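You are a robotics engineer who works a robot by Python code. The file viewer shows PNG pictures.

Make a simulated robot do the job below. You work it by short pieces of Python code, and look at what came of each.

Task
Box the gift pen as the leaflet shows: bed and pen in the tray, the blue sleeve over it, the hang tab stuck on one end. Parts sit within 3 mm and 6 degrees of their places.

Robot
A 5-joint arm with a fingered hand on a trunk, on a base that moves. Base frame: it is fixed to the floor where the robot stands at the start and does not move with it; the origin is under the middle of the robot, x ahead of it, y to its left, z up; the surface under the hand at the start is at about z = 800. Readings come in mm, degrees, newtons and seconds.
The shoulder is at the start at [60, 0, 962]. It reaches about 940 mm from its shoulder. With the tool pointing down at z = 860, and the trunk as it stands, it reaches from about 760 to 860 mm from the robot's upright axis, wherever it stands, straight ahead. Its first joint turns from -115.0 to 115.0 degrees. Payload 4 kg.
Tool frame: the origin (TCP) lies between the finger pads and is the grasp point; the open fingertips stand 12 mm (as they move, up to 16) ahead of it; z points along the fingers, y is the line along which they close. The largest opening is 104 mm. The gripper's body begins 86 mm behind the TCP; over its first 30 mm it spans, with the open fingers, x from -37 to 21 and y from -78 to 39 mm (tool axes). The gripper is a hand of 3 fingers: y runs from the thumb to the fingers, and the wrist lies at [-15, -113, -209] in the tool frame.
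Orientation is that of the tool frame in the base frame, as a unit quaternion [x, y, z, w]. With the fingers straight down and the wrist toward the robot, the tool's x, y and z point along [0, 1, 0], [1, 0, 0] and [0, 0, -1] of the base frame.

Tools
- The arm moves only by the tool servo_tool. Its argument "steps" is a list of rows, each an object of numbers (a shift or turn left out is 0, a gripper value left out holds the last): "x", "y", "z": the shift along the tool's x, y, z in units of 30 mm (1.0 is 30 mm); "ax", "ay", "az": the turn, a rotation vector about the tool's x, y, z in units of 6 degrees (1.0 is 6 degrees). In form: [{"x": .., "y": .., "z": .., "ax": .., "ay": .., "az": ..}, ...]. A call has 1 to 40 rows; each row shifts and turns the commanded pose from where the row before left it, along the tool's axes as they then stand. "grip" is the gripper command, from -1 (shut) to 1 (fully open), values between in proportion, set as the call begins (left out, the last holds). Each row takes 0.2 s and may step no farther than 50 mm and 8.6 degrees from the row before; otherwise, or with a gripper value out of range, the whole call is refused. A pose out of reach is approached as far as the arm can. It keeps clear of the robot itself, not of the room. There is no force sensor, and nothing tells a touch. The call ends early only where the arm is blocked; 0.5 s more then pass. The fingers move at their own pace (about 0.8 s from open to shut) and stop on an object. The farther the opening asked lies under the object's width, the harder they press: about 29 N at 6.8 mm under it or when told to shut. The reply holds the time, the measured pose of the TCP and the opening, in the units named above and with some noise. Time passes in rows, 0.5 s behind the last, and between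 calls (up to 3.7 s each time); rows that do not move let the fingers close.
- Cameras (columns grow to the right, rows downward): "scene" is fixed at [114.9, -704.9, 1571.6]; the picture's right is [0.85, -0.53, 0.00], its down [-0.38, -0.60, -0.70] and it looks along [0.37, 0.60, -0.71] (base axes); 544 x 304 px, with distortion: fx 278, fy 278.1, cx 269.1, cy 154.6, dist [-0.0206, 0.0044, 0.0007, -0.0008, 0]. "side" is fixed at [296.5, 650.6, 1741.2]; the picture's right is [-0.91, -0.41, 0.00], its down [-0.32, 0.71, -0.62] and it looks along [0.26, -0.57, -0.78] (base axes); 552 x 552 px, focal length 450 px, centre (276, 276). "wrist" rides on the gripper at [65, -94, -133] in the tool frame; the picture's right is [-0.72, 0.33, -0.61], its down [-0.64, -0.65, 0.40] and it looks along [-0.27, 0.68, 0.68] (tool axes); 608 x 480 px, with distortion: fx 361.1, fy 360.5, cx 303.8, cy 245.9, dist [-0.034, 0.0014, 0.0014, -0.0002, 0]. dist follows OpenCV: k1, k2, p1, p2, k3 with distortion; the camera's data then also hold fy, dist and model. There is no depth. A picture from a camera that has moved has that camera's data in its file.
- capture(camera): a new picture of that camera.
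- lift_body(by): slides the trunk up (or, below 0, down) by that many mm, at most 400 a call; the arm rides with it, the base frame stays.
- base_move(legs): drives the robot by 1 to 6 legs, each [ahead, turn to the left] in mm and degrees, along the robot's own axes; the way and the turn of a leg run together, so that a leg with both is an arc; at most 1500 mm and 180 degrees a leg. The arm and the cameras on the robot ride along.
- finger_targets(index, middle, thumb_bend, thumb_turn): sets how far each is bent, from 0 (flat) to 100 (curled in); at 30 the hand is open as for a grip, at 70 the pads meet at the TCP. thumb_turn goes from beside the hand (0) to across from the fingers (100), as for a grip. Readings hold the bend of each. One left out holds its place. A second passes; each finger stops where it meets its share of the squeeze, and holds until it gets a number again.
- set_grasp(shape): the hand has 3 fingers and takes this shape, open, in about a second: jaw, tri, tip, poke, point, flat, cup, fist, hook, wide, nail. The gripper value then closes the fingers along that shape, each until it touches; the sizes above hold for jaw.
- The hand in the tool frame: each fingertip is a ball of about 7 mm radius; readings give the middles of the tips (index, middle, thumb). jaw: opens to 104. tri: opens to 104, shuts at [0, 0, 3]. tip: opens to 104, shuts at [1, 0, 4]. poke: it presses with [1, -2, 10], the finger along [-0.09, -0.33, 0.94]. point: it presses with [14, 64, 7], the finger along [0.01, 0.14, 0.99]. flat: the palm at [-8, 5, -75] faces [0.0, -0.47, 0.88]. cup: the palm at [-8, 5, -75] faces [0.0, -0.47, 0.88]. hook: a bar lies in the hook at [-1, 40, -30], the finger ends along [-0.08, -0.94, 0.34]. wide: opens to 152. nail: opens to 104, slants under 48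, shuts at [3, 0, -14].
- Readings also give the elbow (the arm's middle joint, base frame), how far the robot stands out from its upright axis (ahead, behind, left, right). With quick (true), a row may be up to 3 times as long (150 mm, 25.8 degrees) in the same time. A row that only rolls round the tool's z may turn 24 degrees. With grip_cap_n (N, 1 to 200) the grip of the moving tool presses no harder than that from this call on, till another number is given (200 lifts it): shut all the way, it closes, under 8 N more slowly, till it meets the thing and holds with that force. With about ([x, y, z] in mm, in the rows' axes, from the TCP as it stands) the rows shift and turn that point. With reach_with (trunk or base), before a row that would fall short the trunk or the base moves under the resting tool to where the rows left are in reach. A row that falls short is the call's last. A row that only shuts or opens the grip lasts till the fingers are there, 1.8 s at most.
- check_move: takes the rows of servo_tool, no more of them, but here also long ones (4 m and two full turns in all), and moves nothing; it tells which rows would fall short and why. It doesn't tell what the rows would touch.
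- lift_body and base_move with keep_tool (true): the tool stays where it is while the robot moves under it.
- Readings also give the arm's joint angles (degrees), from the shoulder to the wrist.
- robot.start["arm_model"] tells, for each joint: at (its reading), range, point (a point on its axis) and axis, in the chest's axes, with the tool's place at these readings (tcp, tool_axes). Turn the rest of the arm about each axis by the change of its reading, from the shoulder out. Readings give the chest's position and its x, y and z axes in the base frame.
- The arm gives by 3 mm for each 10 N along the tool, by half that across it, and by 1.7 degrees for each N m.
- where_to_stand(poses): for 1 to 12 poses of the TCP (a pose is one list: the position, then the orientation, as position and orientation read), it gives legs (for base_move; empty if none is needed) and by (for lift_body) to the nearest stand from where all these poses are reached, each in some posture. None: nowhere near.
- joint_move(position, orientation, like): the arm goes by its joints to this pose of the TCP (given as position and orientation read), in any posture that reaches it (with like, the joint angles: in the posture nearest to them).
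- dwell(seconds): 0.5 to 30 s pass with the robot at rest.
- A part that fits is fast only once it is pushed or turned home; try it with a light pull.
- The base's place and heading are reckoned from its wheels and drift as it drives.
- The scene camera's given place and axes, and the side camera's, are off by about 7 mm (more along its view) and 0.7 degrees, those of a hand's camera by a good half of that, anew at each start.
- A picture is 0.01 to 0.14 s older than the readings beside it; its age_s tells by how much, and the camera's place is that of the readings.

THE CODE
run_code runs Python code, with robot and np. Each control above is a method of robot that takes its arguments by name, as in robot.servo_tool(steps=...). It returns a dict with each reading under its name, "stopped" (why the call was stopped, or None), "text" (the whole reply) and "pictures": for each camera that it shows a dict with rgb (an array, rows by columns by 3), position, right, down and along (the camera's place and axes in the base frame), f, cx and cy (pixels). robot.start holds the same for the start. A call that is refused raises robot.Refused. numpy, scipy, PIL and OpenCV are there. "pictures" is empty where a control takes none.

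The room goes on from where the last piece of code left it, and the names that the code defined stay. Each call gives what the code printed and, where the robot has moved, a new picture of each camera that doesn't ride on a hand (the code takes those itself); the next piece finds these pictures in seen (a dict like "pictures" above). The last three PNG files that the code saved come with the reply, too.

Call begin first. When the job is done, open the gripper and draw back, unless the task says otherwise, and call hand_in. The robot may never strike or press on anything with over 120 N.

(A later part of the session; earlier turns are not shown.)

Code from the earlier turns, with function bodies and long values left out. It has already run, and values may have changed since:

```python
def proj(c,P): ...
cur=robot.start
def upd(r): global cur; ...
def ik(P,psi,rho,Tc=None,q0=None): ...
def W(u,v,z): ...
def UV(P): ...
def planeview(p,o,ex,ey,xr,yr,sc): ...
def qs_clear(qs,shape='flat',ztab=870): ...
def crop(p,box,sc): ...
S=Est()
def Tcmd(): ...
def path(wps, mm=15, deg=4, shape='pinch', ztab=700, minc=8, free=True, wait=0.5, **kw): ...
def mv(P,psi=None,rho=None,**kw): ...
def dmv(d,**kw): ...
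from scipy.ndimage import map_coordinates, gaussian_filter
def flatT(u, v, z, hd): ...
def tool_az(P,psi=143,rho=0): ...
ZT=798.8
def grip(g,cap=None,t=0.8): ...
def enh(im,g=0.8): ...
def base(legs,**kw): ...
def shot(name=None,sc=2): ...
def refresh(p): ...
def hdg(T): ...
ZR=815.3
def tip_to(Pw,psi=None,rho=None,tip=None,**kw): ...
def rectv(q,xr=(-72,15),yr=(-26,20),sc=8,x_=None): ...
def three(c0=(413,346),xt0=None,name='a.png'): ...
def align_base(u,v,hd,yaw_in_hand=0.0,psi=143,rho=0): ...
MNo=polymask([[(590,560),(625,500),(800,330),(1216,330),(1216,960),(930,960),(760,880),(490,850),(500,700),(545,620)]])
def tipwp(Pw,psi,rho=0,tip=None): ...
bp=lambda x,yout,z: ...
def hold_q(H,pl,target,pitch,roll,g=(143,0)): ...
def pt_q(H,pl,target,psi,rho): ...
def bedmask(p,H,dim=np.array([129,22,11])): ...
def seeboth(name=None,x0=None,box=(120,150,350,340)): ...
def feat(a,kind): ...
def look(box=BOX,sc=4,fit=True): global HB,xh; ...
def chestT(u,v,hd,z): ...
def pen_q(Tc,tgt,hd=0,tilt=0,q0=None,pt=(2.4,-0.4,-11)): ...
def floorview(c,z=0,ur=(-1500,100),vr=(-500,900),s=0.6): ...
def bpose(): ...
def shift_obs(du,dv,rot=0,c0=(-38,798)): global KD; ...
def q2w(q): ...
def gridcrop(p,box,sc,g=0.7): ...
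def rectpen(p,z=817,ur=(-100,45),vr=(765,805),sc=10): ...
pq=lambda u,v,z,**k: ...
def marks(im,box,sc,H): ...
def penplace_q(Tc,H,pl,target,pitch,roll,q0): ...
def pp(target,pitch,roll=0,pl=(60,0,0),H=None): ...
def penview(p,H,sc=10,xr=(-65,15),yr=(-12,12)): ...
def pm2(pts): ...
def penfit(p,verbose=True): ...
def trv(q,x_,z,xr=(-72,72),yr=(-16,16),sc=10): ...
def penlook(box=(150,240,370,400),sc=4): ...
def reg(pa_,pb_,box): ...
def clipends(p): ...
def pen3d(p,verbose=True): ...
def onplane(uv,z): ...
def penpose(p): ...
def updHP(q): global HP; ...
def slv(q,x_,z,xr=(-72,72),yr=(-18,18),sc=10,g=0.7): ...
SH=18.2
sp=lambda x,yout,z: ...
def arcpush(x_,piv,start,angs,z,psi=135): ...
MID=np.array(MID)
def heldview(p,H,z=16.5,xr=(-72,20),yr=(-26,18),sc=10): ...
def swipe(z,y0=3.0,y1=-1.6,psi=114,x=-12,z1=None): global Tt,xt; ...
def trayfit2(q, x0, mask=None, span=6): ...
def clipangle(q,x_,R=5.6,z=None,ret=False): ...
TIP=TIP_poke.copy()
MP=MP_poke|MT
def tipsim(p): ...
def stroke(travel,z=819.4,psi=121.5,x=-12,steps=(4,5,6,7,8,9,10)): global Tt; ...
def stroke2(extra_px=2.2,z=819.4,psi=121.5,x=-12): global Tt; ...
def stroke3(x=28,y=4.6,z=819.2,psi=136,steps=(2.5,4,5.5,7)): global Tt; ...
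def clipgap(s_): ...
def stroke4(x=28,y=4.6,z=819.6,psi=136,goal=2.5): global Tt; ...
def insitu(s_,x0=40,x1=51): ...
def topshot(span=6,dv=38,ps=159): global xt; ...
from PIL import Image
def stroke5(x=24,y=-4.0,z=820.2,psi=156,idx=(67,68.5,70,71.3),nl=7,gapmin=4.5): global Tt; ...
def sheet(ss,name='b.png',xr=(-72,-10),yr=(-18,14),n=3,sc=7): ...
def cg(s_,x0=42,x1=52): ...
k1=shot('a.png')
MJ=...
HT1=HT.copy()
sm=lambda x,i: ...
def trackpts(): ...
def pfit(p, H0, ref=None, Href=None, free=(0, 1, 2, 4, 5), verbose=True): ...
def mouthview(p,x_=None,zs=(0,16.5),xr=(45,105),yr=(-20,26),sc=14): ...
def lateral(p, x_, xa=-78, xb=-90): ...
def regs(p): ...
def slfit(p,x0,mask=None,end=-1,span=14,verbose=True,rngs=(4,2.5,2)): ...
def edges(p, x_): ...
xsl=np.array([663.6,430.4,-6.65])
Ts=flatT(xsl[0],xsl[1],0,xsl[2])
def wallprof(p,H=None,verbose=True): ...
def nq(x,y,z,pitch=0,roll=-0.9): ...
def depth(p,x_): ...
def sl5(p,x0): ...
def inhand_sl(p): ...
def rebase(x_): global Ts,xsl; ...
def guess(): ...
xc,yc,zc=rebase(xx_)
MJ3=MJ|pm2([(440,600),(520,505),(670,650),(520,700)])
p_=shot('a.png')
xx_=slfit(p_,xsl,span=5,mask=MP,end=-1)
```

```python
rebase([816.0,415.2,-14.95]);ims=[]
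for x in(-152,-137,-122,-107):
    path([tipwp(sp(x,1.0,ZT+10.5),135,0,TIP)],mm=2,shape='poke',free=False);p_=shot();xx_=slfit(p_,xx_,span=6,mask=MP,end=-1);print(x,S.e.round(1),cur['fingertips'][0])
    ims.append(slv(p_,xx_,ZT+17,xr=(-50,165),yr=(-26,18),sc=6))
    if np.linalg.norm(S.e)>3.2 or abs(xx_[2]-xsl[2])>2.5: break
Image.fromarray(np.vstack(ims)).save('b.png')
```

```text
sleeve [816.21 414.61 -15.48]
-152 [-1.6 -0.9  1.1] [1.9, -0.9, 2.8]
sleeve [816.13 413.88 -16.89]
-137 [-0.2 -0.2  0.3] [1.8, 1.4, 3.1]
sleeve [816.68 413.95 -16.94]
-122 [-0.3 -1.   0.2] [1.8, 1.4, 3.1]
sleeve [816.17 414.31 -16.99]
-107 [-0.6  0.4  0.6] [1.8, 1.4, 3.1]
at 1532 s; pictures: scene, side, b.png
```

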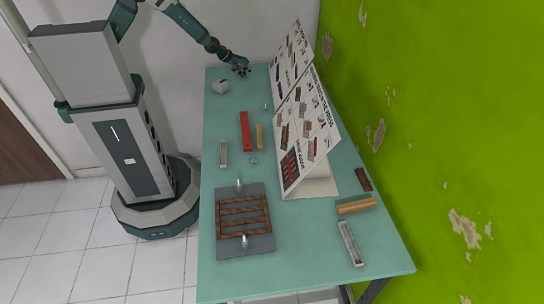

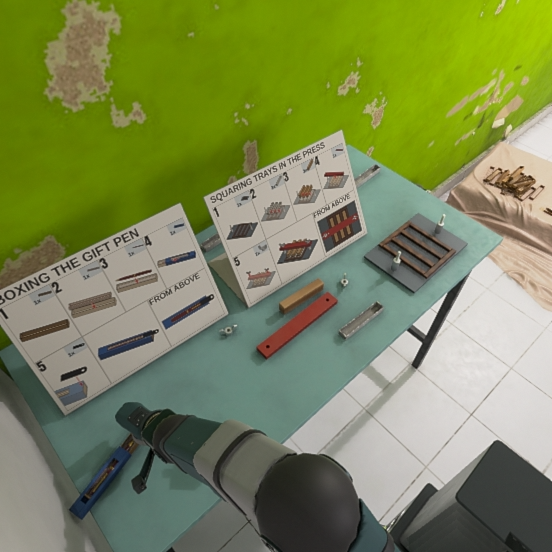

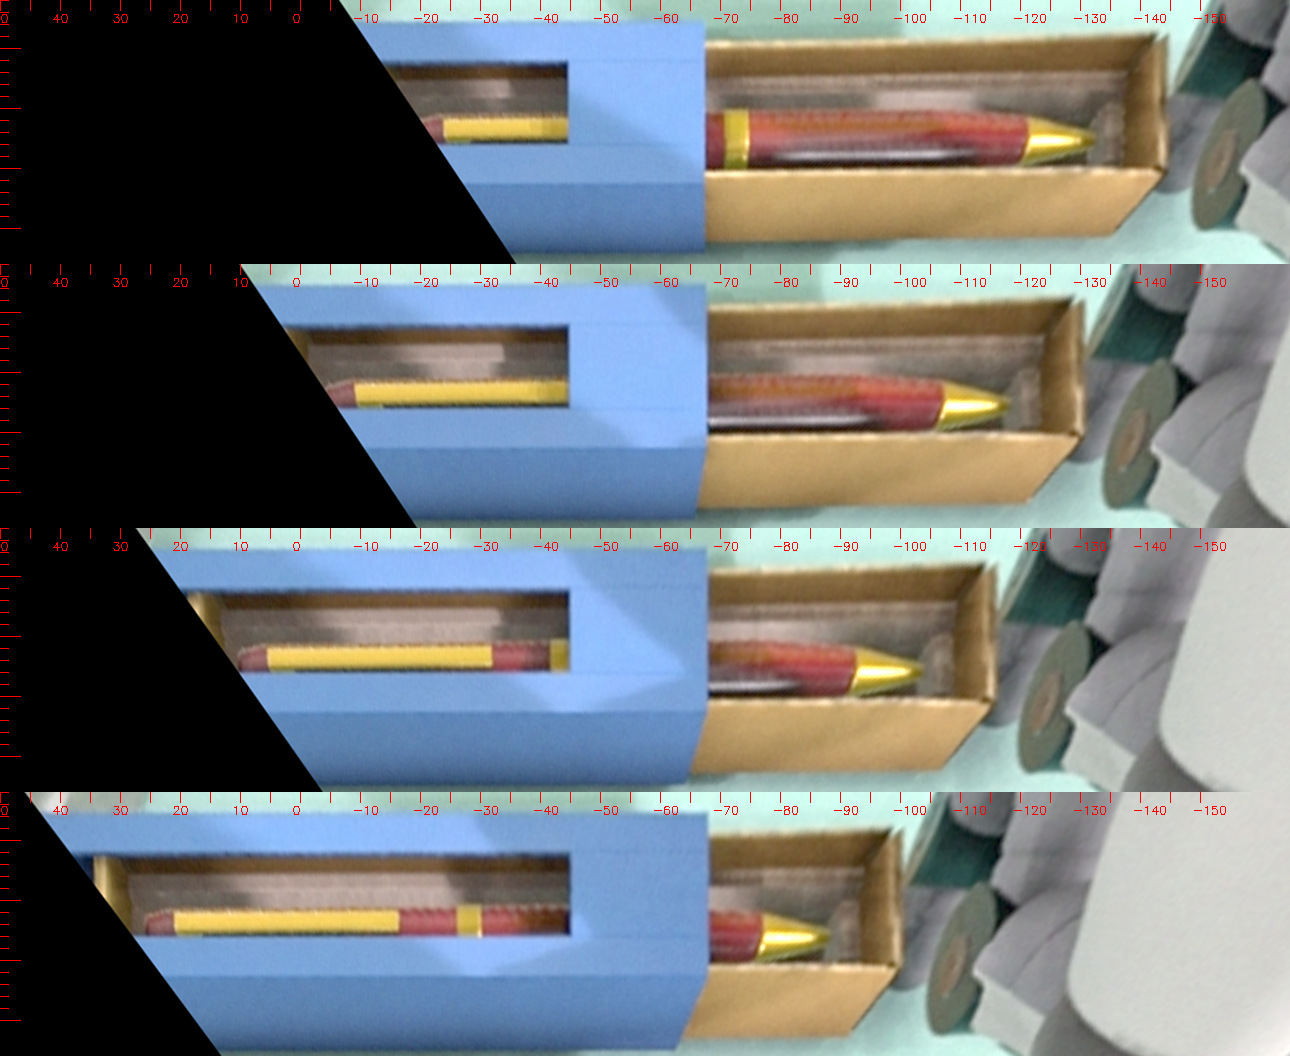

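```python
rebase(xx_);v=np.linalg.inv(Ts)@Tcmd()@np.r_[TIP,1];print(v.round(1));yo=-v[1];ims=[]
for x in(-96,-86,-79,-76):
    path([tipwp(sp(x,yo+0.5,ZT+10.5),135,0,TIP)],mm=1.5,shape='poke',free=False);p_=shot();xx_=slfit(p_,xx_,span=5,mask=MP,end=-1);print(x,S.e.round(1),cur['fingertips'][0])
    ims.append(slv(p_,xx_,ZT+17,xr=(-72,110),yr=(-26,18),sc=7))
    if np.linalg.norm(S.e)>3.2 or abs(xx_[2]-xsl[2])>2.5: break
Image.fromarray(np.vstack(ims)).save('b.png')
```

```text
[-107.4    2.   809.3    1. ]
sleeve [815.54 414.51 -17.17]
-96 [ 0.6 -0.5  0.5] [1.8, 1.4, 3.1]
sleeve [817.27 416.53 -17.19]
-86 [-1.5 -1.  -2. ] [1.8, 1.4, 3.1]
sleeve [816.37 415.   -17.38]
-79 [-0.8 -1.  -1.1] [1.8, 1.4, 3.1]
sleeve [815.67 415.13 -17.38]
-76 [ 0.3 -0.2 -0.6] [1.8, 1.4, 3.1]
at 1539 s; pictures: scene, side, b.png
```

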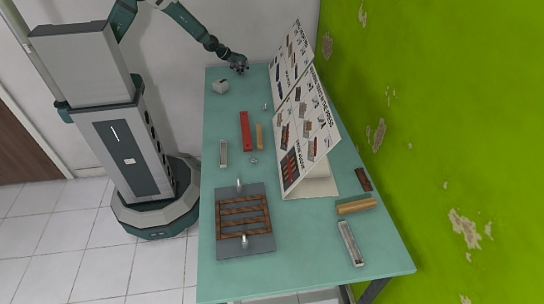

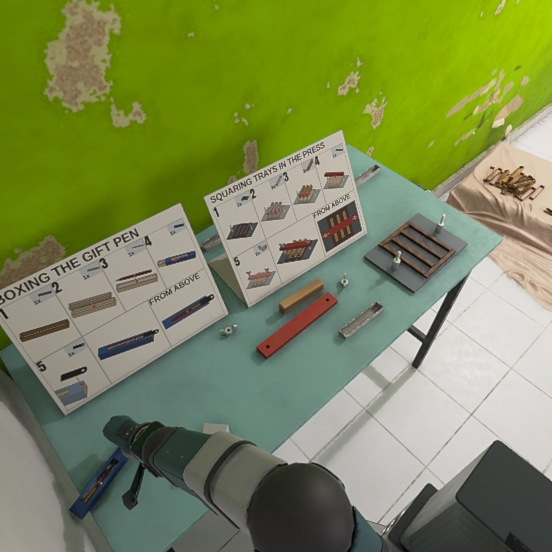

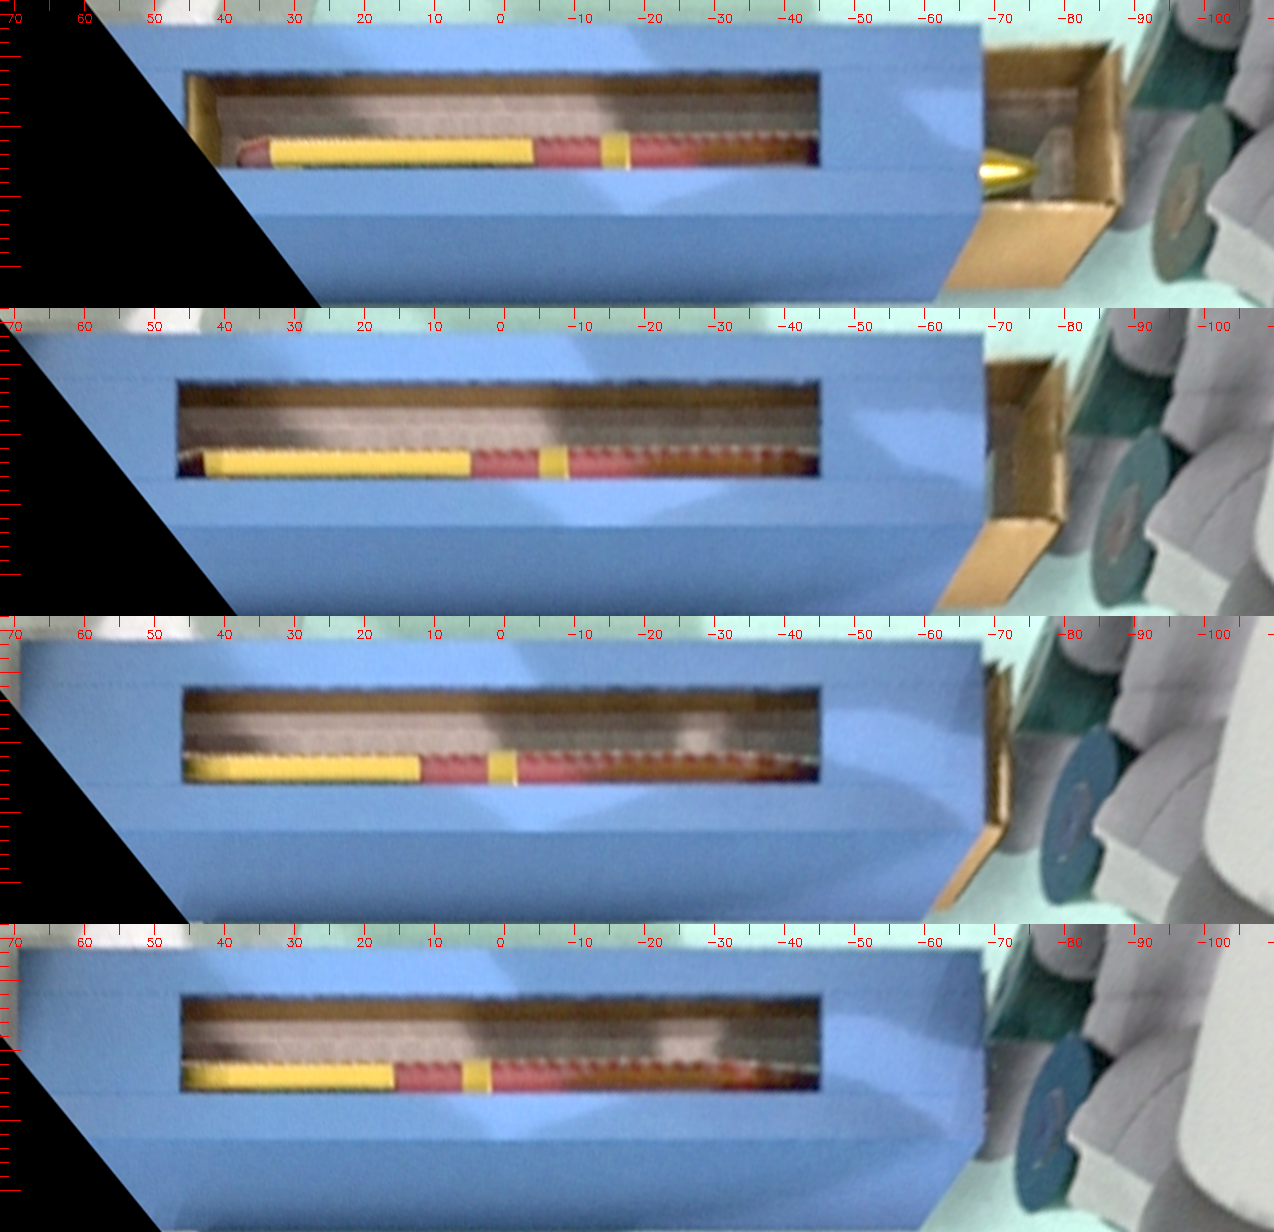

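```python
pa_=p_
path([tipwp(sp(-74.7,yo+0.5,ZT+10.5),135,0,TIP)],mm=0.6,shape='poke',free=False);pb_=shot();print(S.e.round(1),cur['fingertips'][0])
path([tipwp(sp(-85,yo+0.5,ZT+11),135,0,TIP),tipwp(sp(-150,0,ZT+25),135,0,TIP)],mm=6,shape='poke');p_=shot()
xx_=slfit(p_,xx_,span=5,mask=MP,end=-1)
uv=proj(p_,[sp(-67.6,0,ZT+9)])[0].astype(int);Image.fromarray(enh(crop(p_,(max(0,uv[0]-60),uv[1]-60,max(0,uv[0]-60)+120,uv[1]+50),8))).save('a.png')
Image.fromarray(np.vstack([slv(q_,slfit(q_,xx_,span=5,mask=MP,end=-1),ZT+SH,xr=(-72,90),yr=(-26,18),sc=8) for q_ in(pa_,pb_)])).save('b.png')
```

```text
[-0.6 -0.2 -0.8] [1.8, 1.4, 3.1]
sleeve [815.78 415.2  -17.05]
sleeve [815.67 415.13 -17.39]
sleeve [815.75 415.47 -17.47]
at 1544 s; pictures: scene, side, a.png, b.png
```

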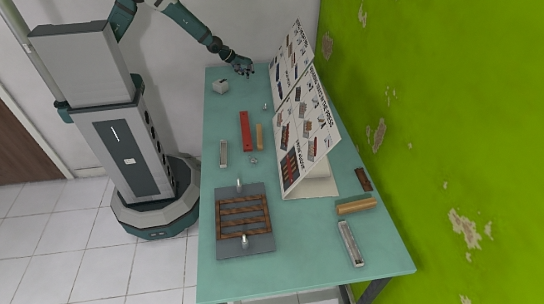

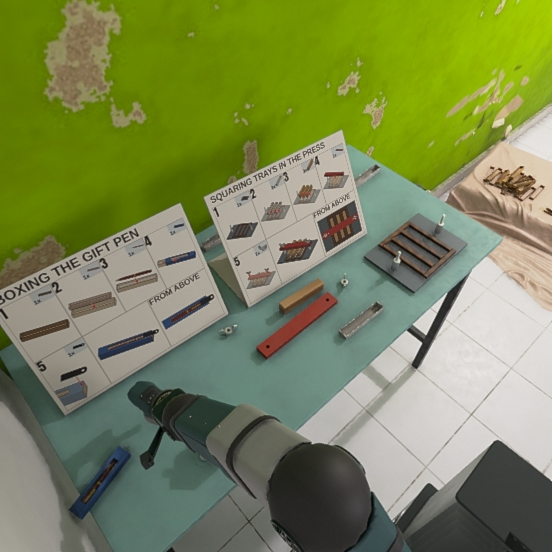

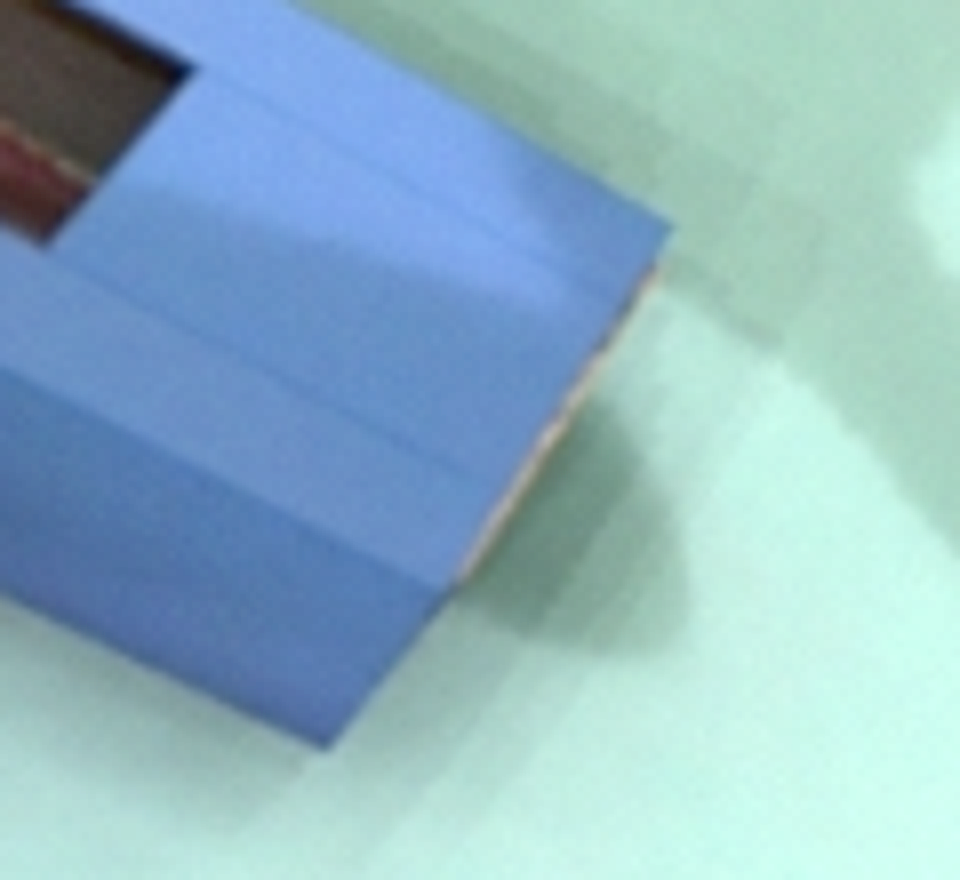

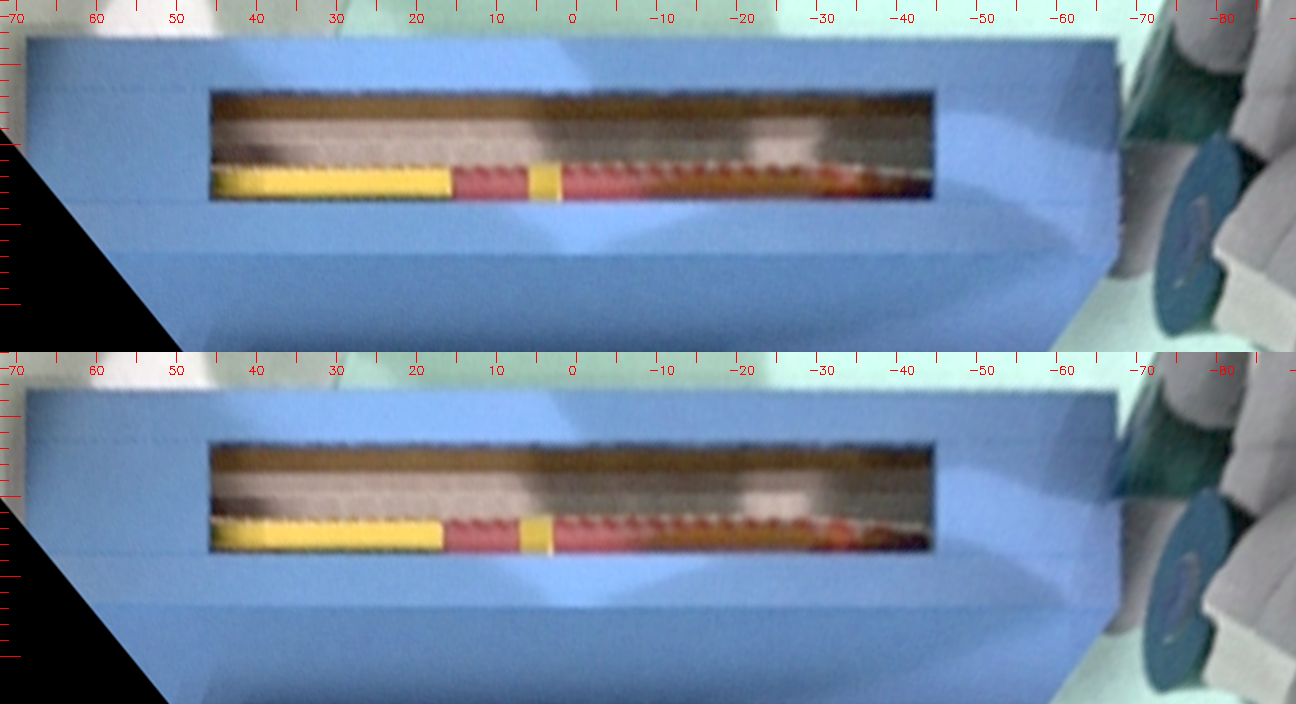

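```python
rebase([815.8,415.2,-17.25])
tip_to(sp(-110,0,ZT+75),141,0,tip=MID,shape='poke',wait=0)
upd(robot.set_grasp(shape='flat'));upd(robot.set_grasp(shape='jaw'));grip(-0.12,cap=12)
print(tool_az(sp(-36,0,814),141,0), qs_clear([ik(*tipwp(sp(-36,0,ZT+12),141,0,MID),S.Tc,S.q)[0]],'jaw',700))
tip_to(sp(-36,0,ZT+42),141,0,tip=MID,shape='jaw');p_=shot('a.png')
xx_=slfit(p_,xx_,span=5,mask=MNo,end=-1)
```

```text
grip -0.12 gap 44.6 [[5.9, 29.5, 3.5], [-11.3, 29.9, 4.5], [0.5, -29.8, 3.6]] [53.0, 52.0, 53.0, 100.0]
-15.669613932888717 {'l2': 423, 'l1': 78, 'wallb': 354, 'walll': 20, 'press': 658, 'table': 98}
sleeve [815.22 414.53 -17.4 ]
at 1552 s; pictures: scene, side, a.png
```

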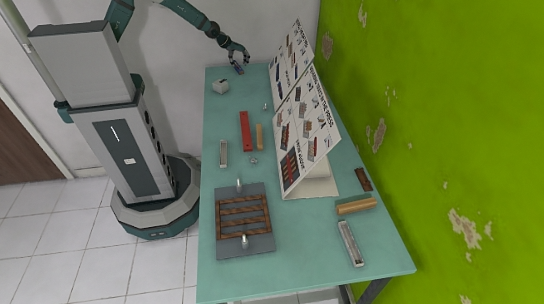

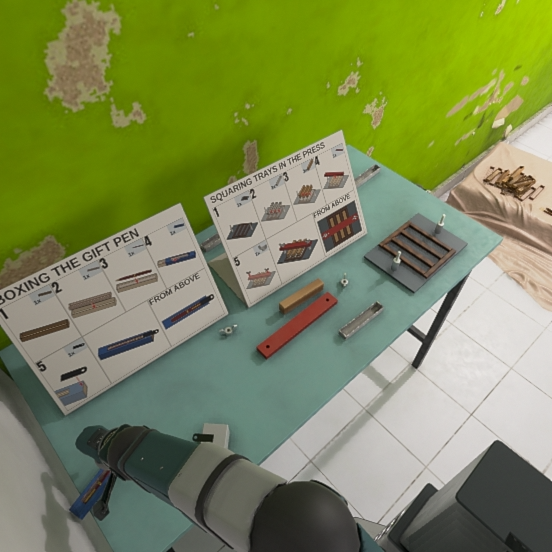

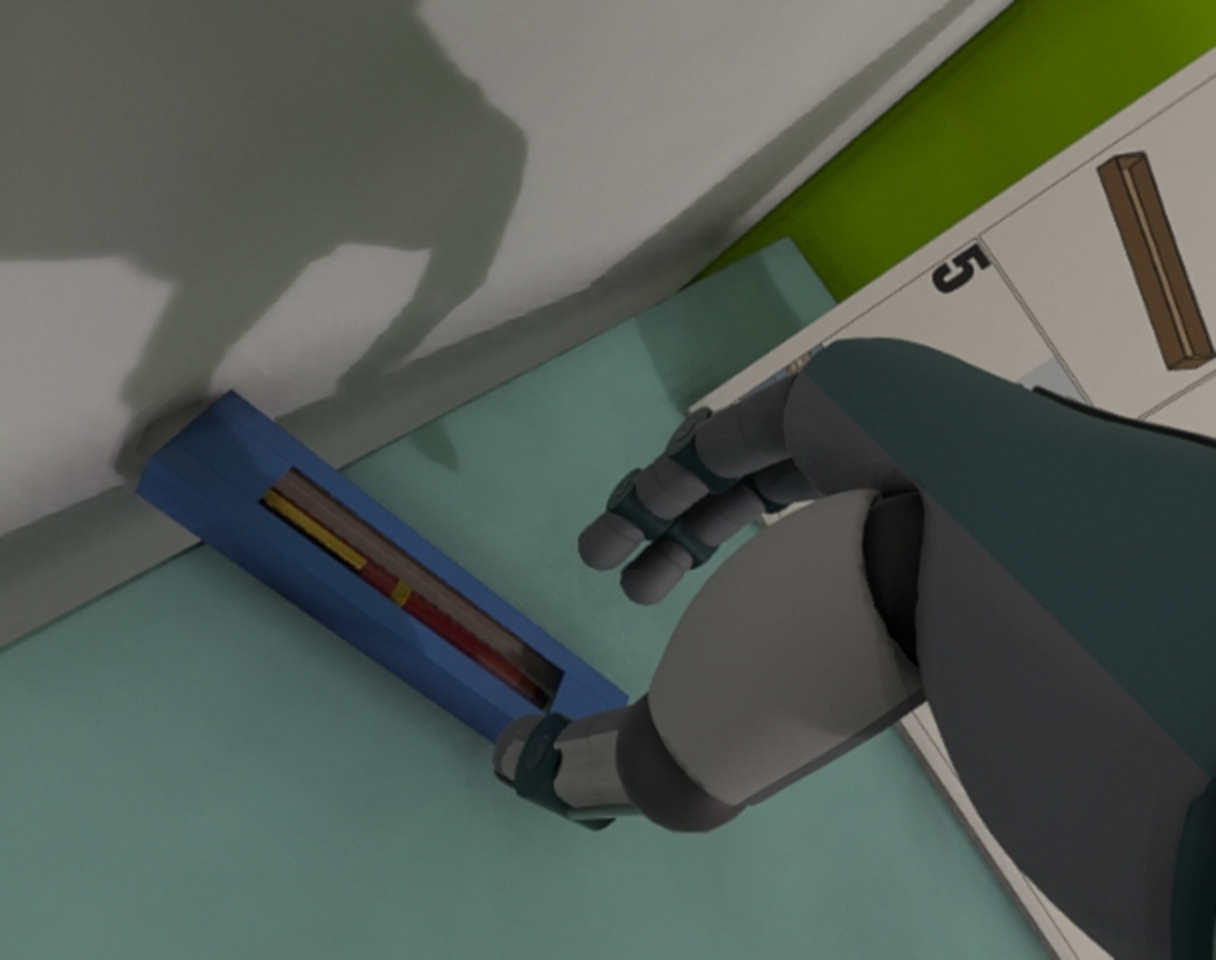

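```python
rebase([815.5,414.9,-17.3]);rho=-3.5
path([tipwp(sp(-36,0.5,ZT+20),141,rho,MID),tipwp(sp(-36,0.5,ZT+12),141,rho,MID)],mm=4,shape='jaw')
grip(-0.4,cap=12,t=0.6);grip(-1,cap=4,t=2.0);b0=shot()
sh=UV((S.Tc@[60,0,0,1])[:3]);U0=UV(S.P);rr=np.hypot(U0[0]-sh[0],U0[1]-sh[1]);a0=np.arctan2(U0[0]-sh[0],U0[1]-sh[1]);print(rr,np.degrees(a0))
wp=[(W(sh[0]+rr*np.sin(a0-d/rr),sh[1]+rr*np.cos(a0-d/rr),U0[2]),141,rho) for d in(5,15,30,50,70,90,110)]
path(wp[:2],mm=1.5,shape='jaw',free=False,wait=0);path(wp[2:],mm=3,shape='jaw',free=False);b1=shot('a.png');print(cur['finger_gap'],S.e)
```

```text
grip -0.4 gap 31.6 [[5.6, 22.3, 4.0], [-10.4, 22.2, 4.2], [0.1, -24.3, 2.3]] [58.0, 58.0, 58.0, 100.0]
grip -1 gap 21.9 [[5.9, 16.3, 4.0], [-10.6, 17.8, 3.6], [0.3, -20.7, 3.2]] [62.0, 62.0, 61.0, 100.0]
604.987049195441 17.19974604480781
21.3 [ 1.17 -0.86  0.14]
at 1570 s; pictures: scene, side, a.png
```

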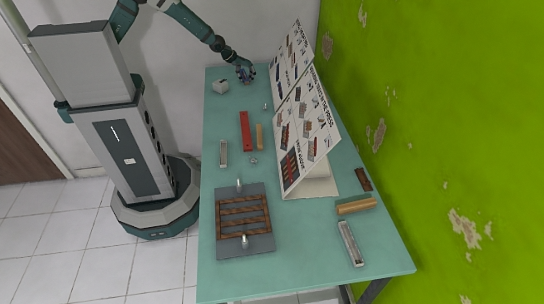

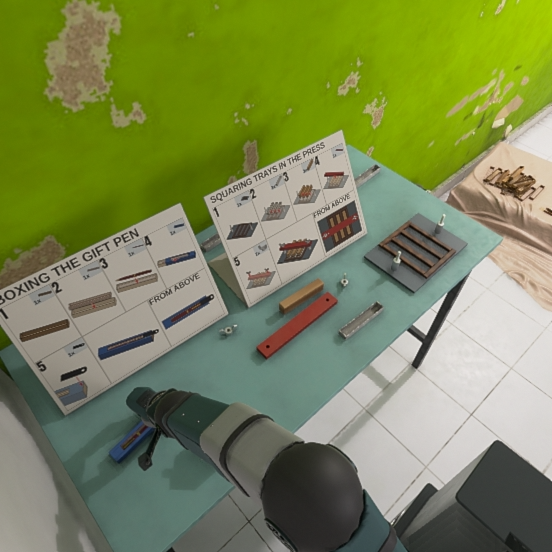

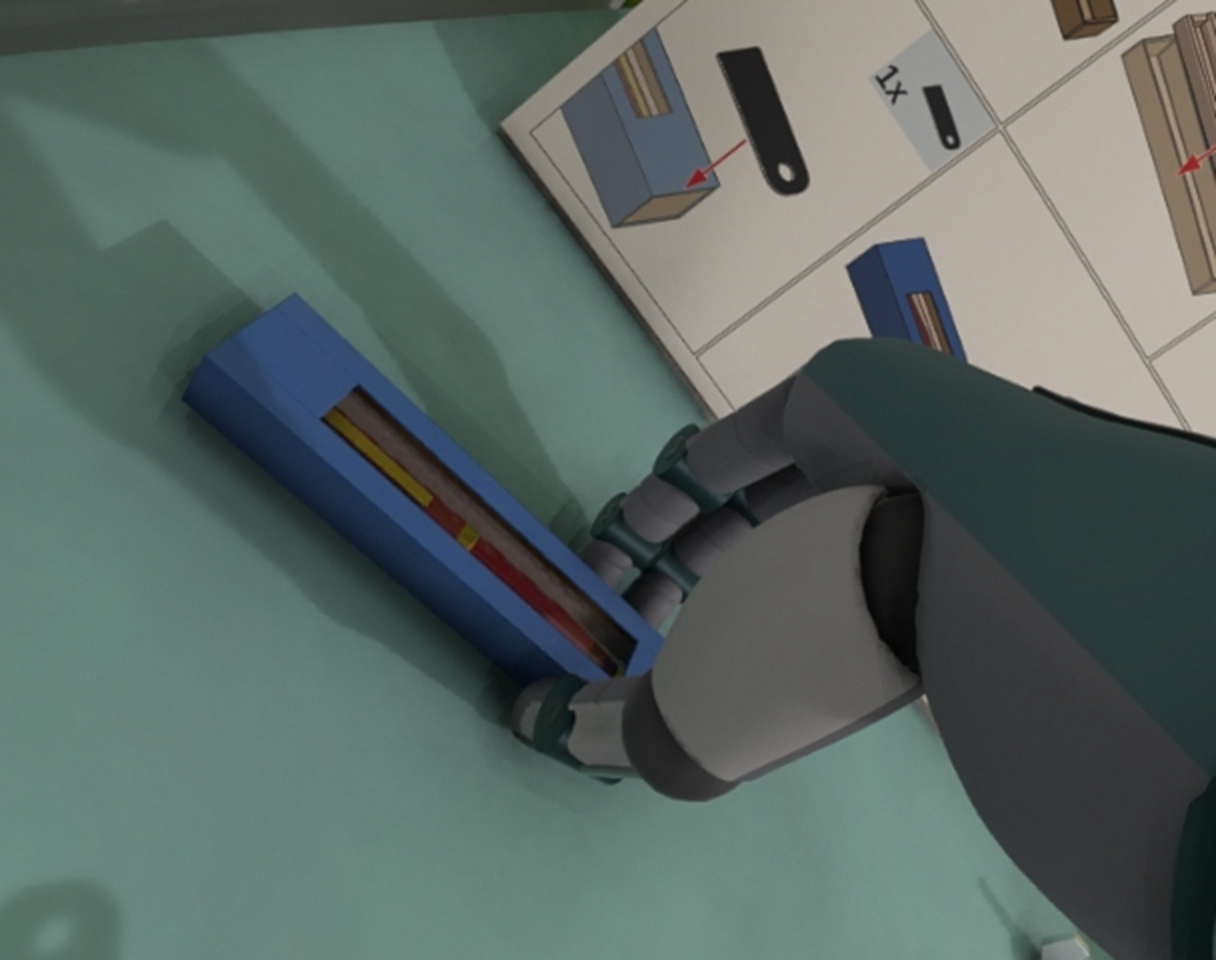

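```python
MJ4=MJ
xx_=slfit(b1,[711,444,-7.5],span=8,mask=MJ4,end=1,rngs=(10,5,2.5,2))
Hs=np.linalg.inv(Tcmd())@flatT(xx_[0],xx_[1],ZT,xx_[2])
base([[-110,0]])
print(guess())
sh=UV((S.Tc@[60,0,0,1])[:3]);U0=UV(S.P);rr=np.hypot(U0[0]-sh[0],U0[1]-sh[1]);a0=np.arctan2(U0[0]-sh[0],U0[1]-sh[1])
D=np.radians(-2.0-guess()[2])*rr;print(D)
wp=[(W(sh[0]+(rr-10*t)*np.sin(a0-D*t/rr),sh[1]+(rr-10*t)*np.cos(a0-D*t/rr),U0[2]),S.psi,S.rho) for t in(0.25,0.5,0.75,1)]
path(wp,mm=3,shape='jaw',free=False);b2=shot('a.png');xx_=slfit(b2,guess(),span=8,mask=MJ4,end=1,rngs=(10,5,2.5,2))
```

```text
sleeve [710.03 444.87  -7.33]
base [41.5, 455.1, 67.6] uv [ 433.41 -144.89] hd from +u 1.29 chest [40.4, 456.3, 1000.3] shoulder [ 494.05 -148.01 1000.3 ]
[599.28 449.78  -7.13]
54.258555759616456
sleeve [544.94 446.11  -2.87]
at 1576 s; pictures: scene, side, a.png
```

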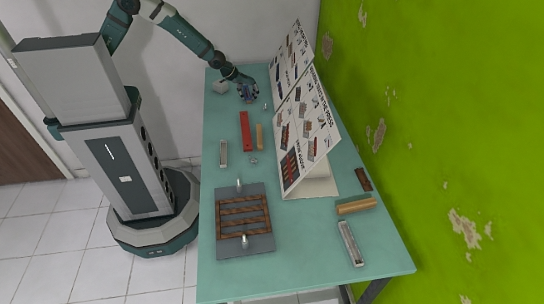

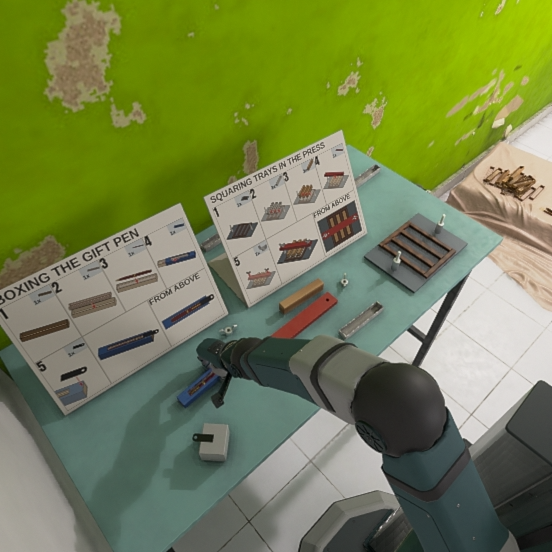

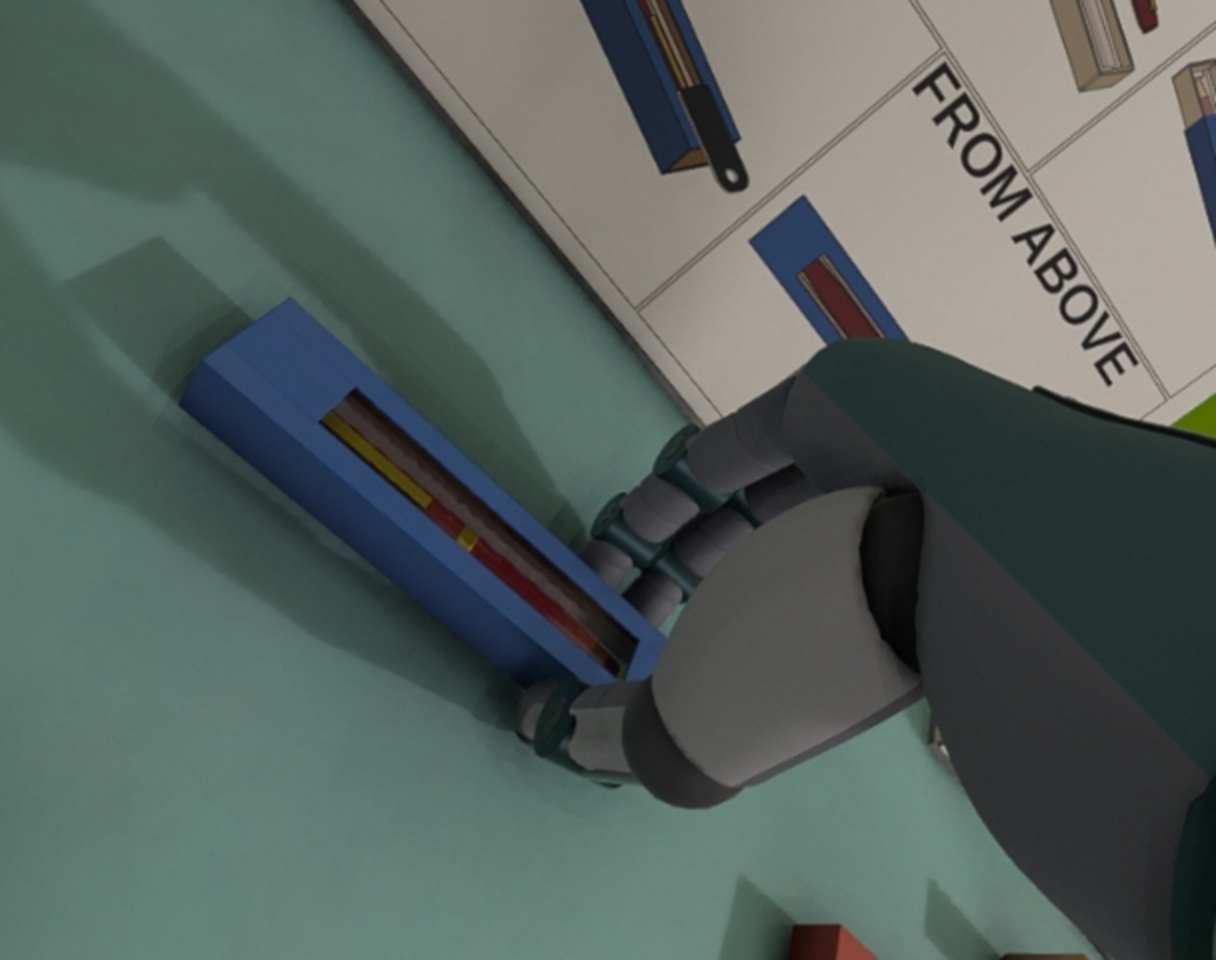

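```python
grip(-0.2,cap=12,t=0.8)
dmv([0,0,14],mm=3,shape='jaw',wait=0);dmv([0,0,55],mm=10,shape='jaw',wait=0)
upd(robot.set_grasp(shape='flat'));upd(robot.set_grasp(shape='poke'));upd(robot.dwell(seconds=0.5));print(cur['fingertips'])
rebase(xx_);vs=[]
def tview(x,dv=38,ps=159,z=872):
    mv(sp(x,dv,z),ps,0,shape='poke',mm=15);return shot()
for x in(-135,-5,25):
    q=tview(x);cl=np.linalg.inv(Ts)@np.r_[q['position'],1];print(cl.round(1));vs.append(q)
xa_=slfit(vs[0],xsl,mask=MP,end=-1,span=5);xb_=slfit(vs[1],xsl,mask=MP,end=1,span=5);xc_=slfit(vs[2],xsl,mask=MP,end=1,span=5)
Image.fromarray(np.vstack([slv(q,x_,ZT+SH,xr=(-76,76),yr=(-18,18),sc=9) for q,x_ in zip(vs,(xa_,xb_,xc_))])).save('b.png')
Image.fromarray(enh(Image.fromarray(vs[2]['rgb']).resize((1216,960),Image.LANCZOS))).save('a.png')
```

```text
grip -0.2 gap 39.3 [[6.4, 26.5, 4.0], [-10.8, 28.1, 4.5], [0.8, -29.2, 2.4]] [54.0, 54.0, 55.0, 100.0]
[[2.3, 0.8, 3.3], [-8.7, -3.8, -47.3], [6.4, -2.4, -41.1]]
[ -59.1    1.6 1028.8    1. ]
[  62.1   16.3 1029.7    1. ]
[  89.2   18.9 1029.6    1. ]
sleeve [538.27 391.11  -1.75]
sleeve [543.11 445.13  -2.58]
sleeve [543.35 444.51  -2.71]
at 1590 s; pictures: scene, side, b.png, a.png
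```

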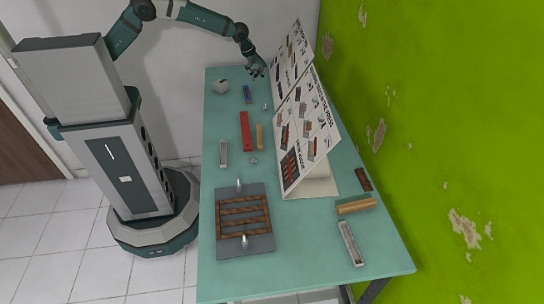

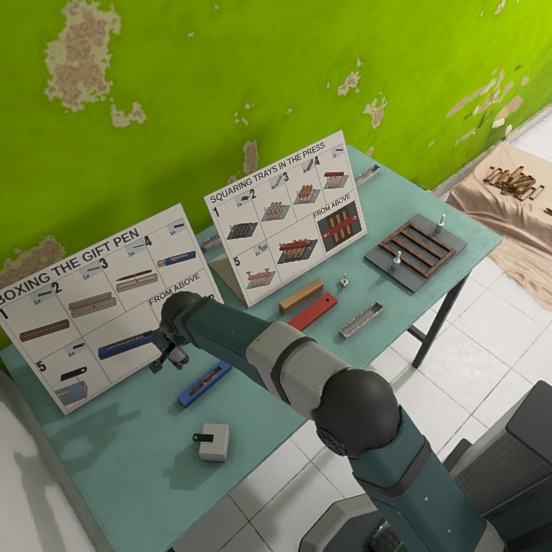

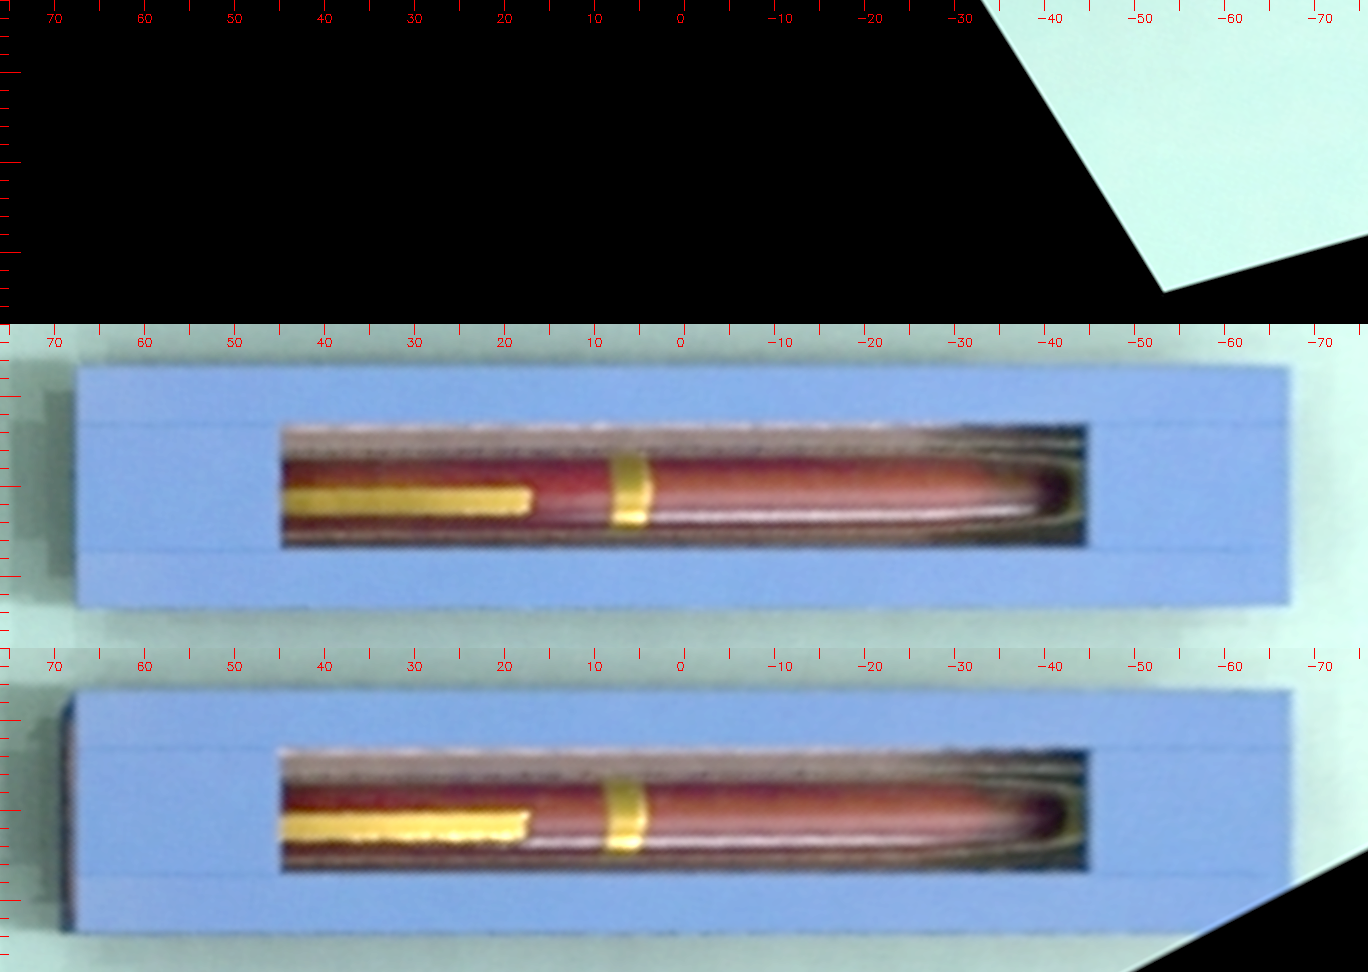

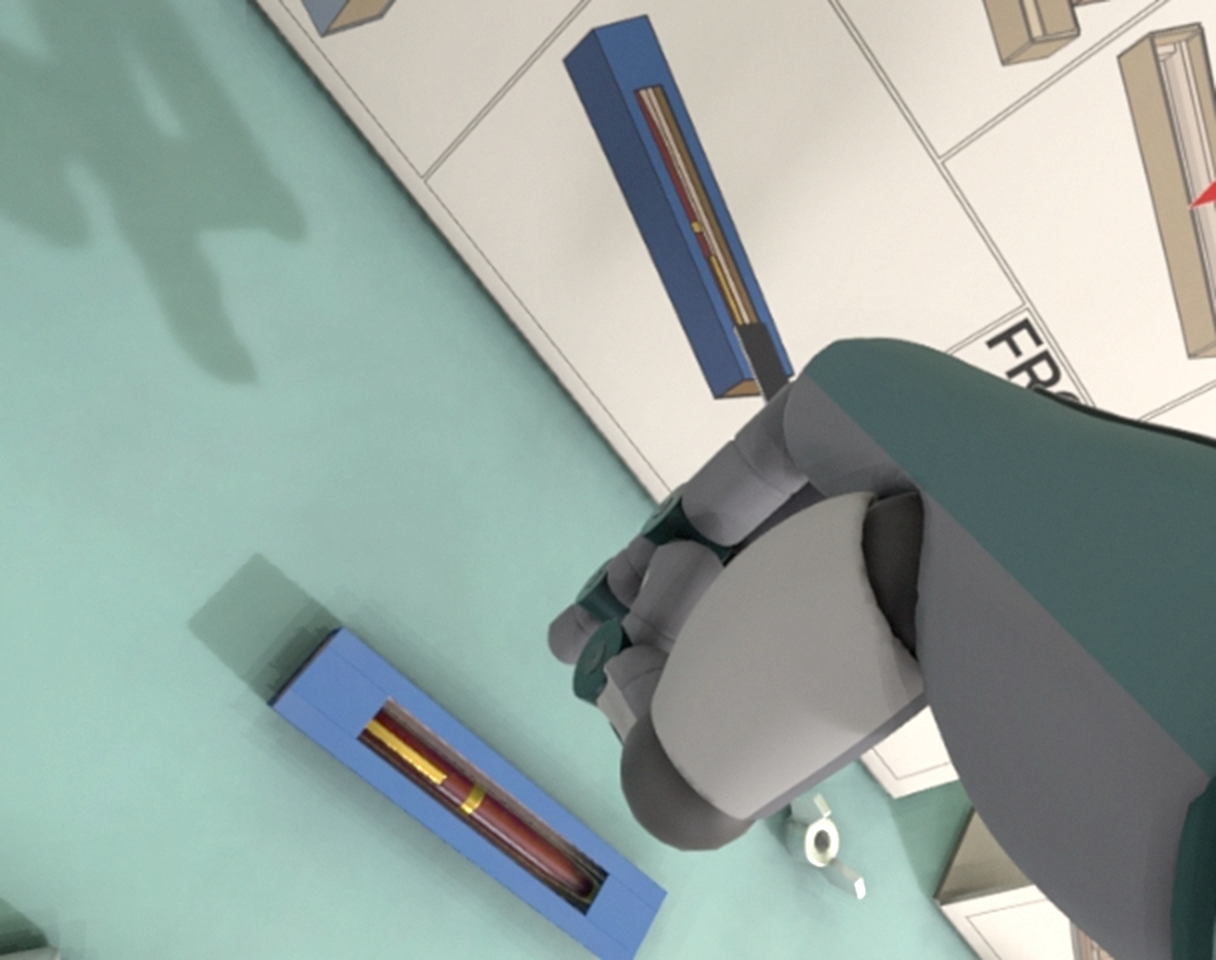

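```python
def clipwin(q,x_,R=5.0,verbose=True):
    T=flatT(x_[0],x_[1],ZR-7.9+0.8,x_[2]);sc=20;im=planeview(q,T[:3,3],-T[:3,0],-T[:3,1],(-45,45),(-10,10),sc).astype(float)
    ys=10-np.arange(im.shape[0])/sc;xs_=45-np.arange(im.shape[1])/sc;Yl=im[...,1]-im[...,2]
    def cen(x0,x1,lim=6.5):
        f=Yl[:,(xs_>x0)&(xs_<x1)].mean(1);m=np.abs(ys)<lim;lo=np.percentile(f[m],15);hi=np.percentile(f[m],90);w=np.clip((f-lo)/(hi-lo)-0.35,0,0.3)/0.3*m
        return w@ys/w.sum(),w.sum()/sc
    fb=Yl[np.abs(ys)<3].mean(0)*((xs_>-2)&(xs_<11));xb_=xs_[np.argmax(gaussian_filter(fb,15))]
    yb,wb=cen(xb_-1,xb_+1,5.8);c1,w1=cen(xb_+13,xb_+22)
    Rg=np.log((im[...,0]+5)/(im[...,1]+5))
    def body(x0,x1):
        f=Rg[:,(xs_>x0)&(xs_<x1)].mean(1);m=np.abs(ys)<6.3;lo=np.percentile(f[m],10);hi=np.percentile(f[m],85);k=np.where(m&(f>(lo+hi)/2))[0];return (ys[k[0]]+ys[k[-1]])/2,ys[k[0]]-ys[k[-1]]
    b1,bw=body(xb_+4,xb_+10);b2,_=body(xb_-25,xb_-15)
    cl=np.linalg.inv(T)@np.r_[q['position'],1];al=np.arctan2(cl[1]+b1,cl[2])
    f=lambda y:np.degrees(np.arcsin(np.clip((c1-y)*np.cos(al)/R,-1,1))-al)
    if verbose: print('band x %.1f | pen y %.2f/%.2f (band %.2f) w %.1f | clip y %.2f w %.1f | view %.1f -> roll %.1f (by band %.1f)'%(xb_,b1,b2,yb,bw,c1,w1,np.degrees(al),f(b1),f(yb)))
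    return f(b1)
rebase((xb_+xc_)/2);clipwin(vs[1],xb_);clipwin(vs[2],xc_);ims=[]
for dv,ps_ in((42,162),(50,166),(30,155)):
    q=tview(-25,dv,ps_,862);x_=slfit(q,xsl,mask=MP,end=1,span=5);clipwin(q,x_);ims.append(slv(q,x_,ZR-7.1,xr=(-50,50),yr=(-10,10),sc=14))
Image.fromarray(np.vstack(ims)).save('b.png')
```

```text
band x 3.3 | pen y -0.17/1.78 (band -0.85) w 7.7 | clip y -1.02 w 3.2 | view 4.0 -> roll -13.7 (by band -5.9)
band x 2.9 | pen y -0.23/-0.05 (band -0.79) w 8.2 | clip y -1.06 w 3.5 | view 4.5 -> roll -14.0 (by band -7.5)
sleeve [543.34 443.92  -2.78]
band x 3.3 | pen y -0.10/1.90 (band -0.38) w 7.8 | clip y -0.98 w 3.3 | view 0.1 -> roll -10.2 (by band -6.9)
sleeve [543.68 443.08  -2.75]
band x 3.4 | pen y -0.10/1.80 (band -0.89) w 7.8 | clip y -1.50 w 3.3 | view -5.2 -> roll -11.1 (by band -1.8)
sleeve [544.2  444.48  -2.59]
band x 3.4 | pen y -0.38/-0.15 (band -0.29) w 8.1 | clip y -0.47 w 3.5 | view 8.8 -> roll -9.9 (by band -10.8)
at 1594 s; pictures: scene, side, b.png
```

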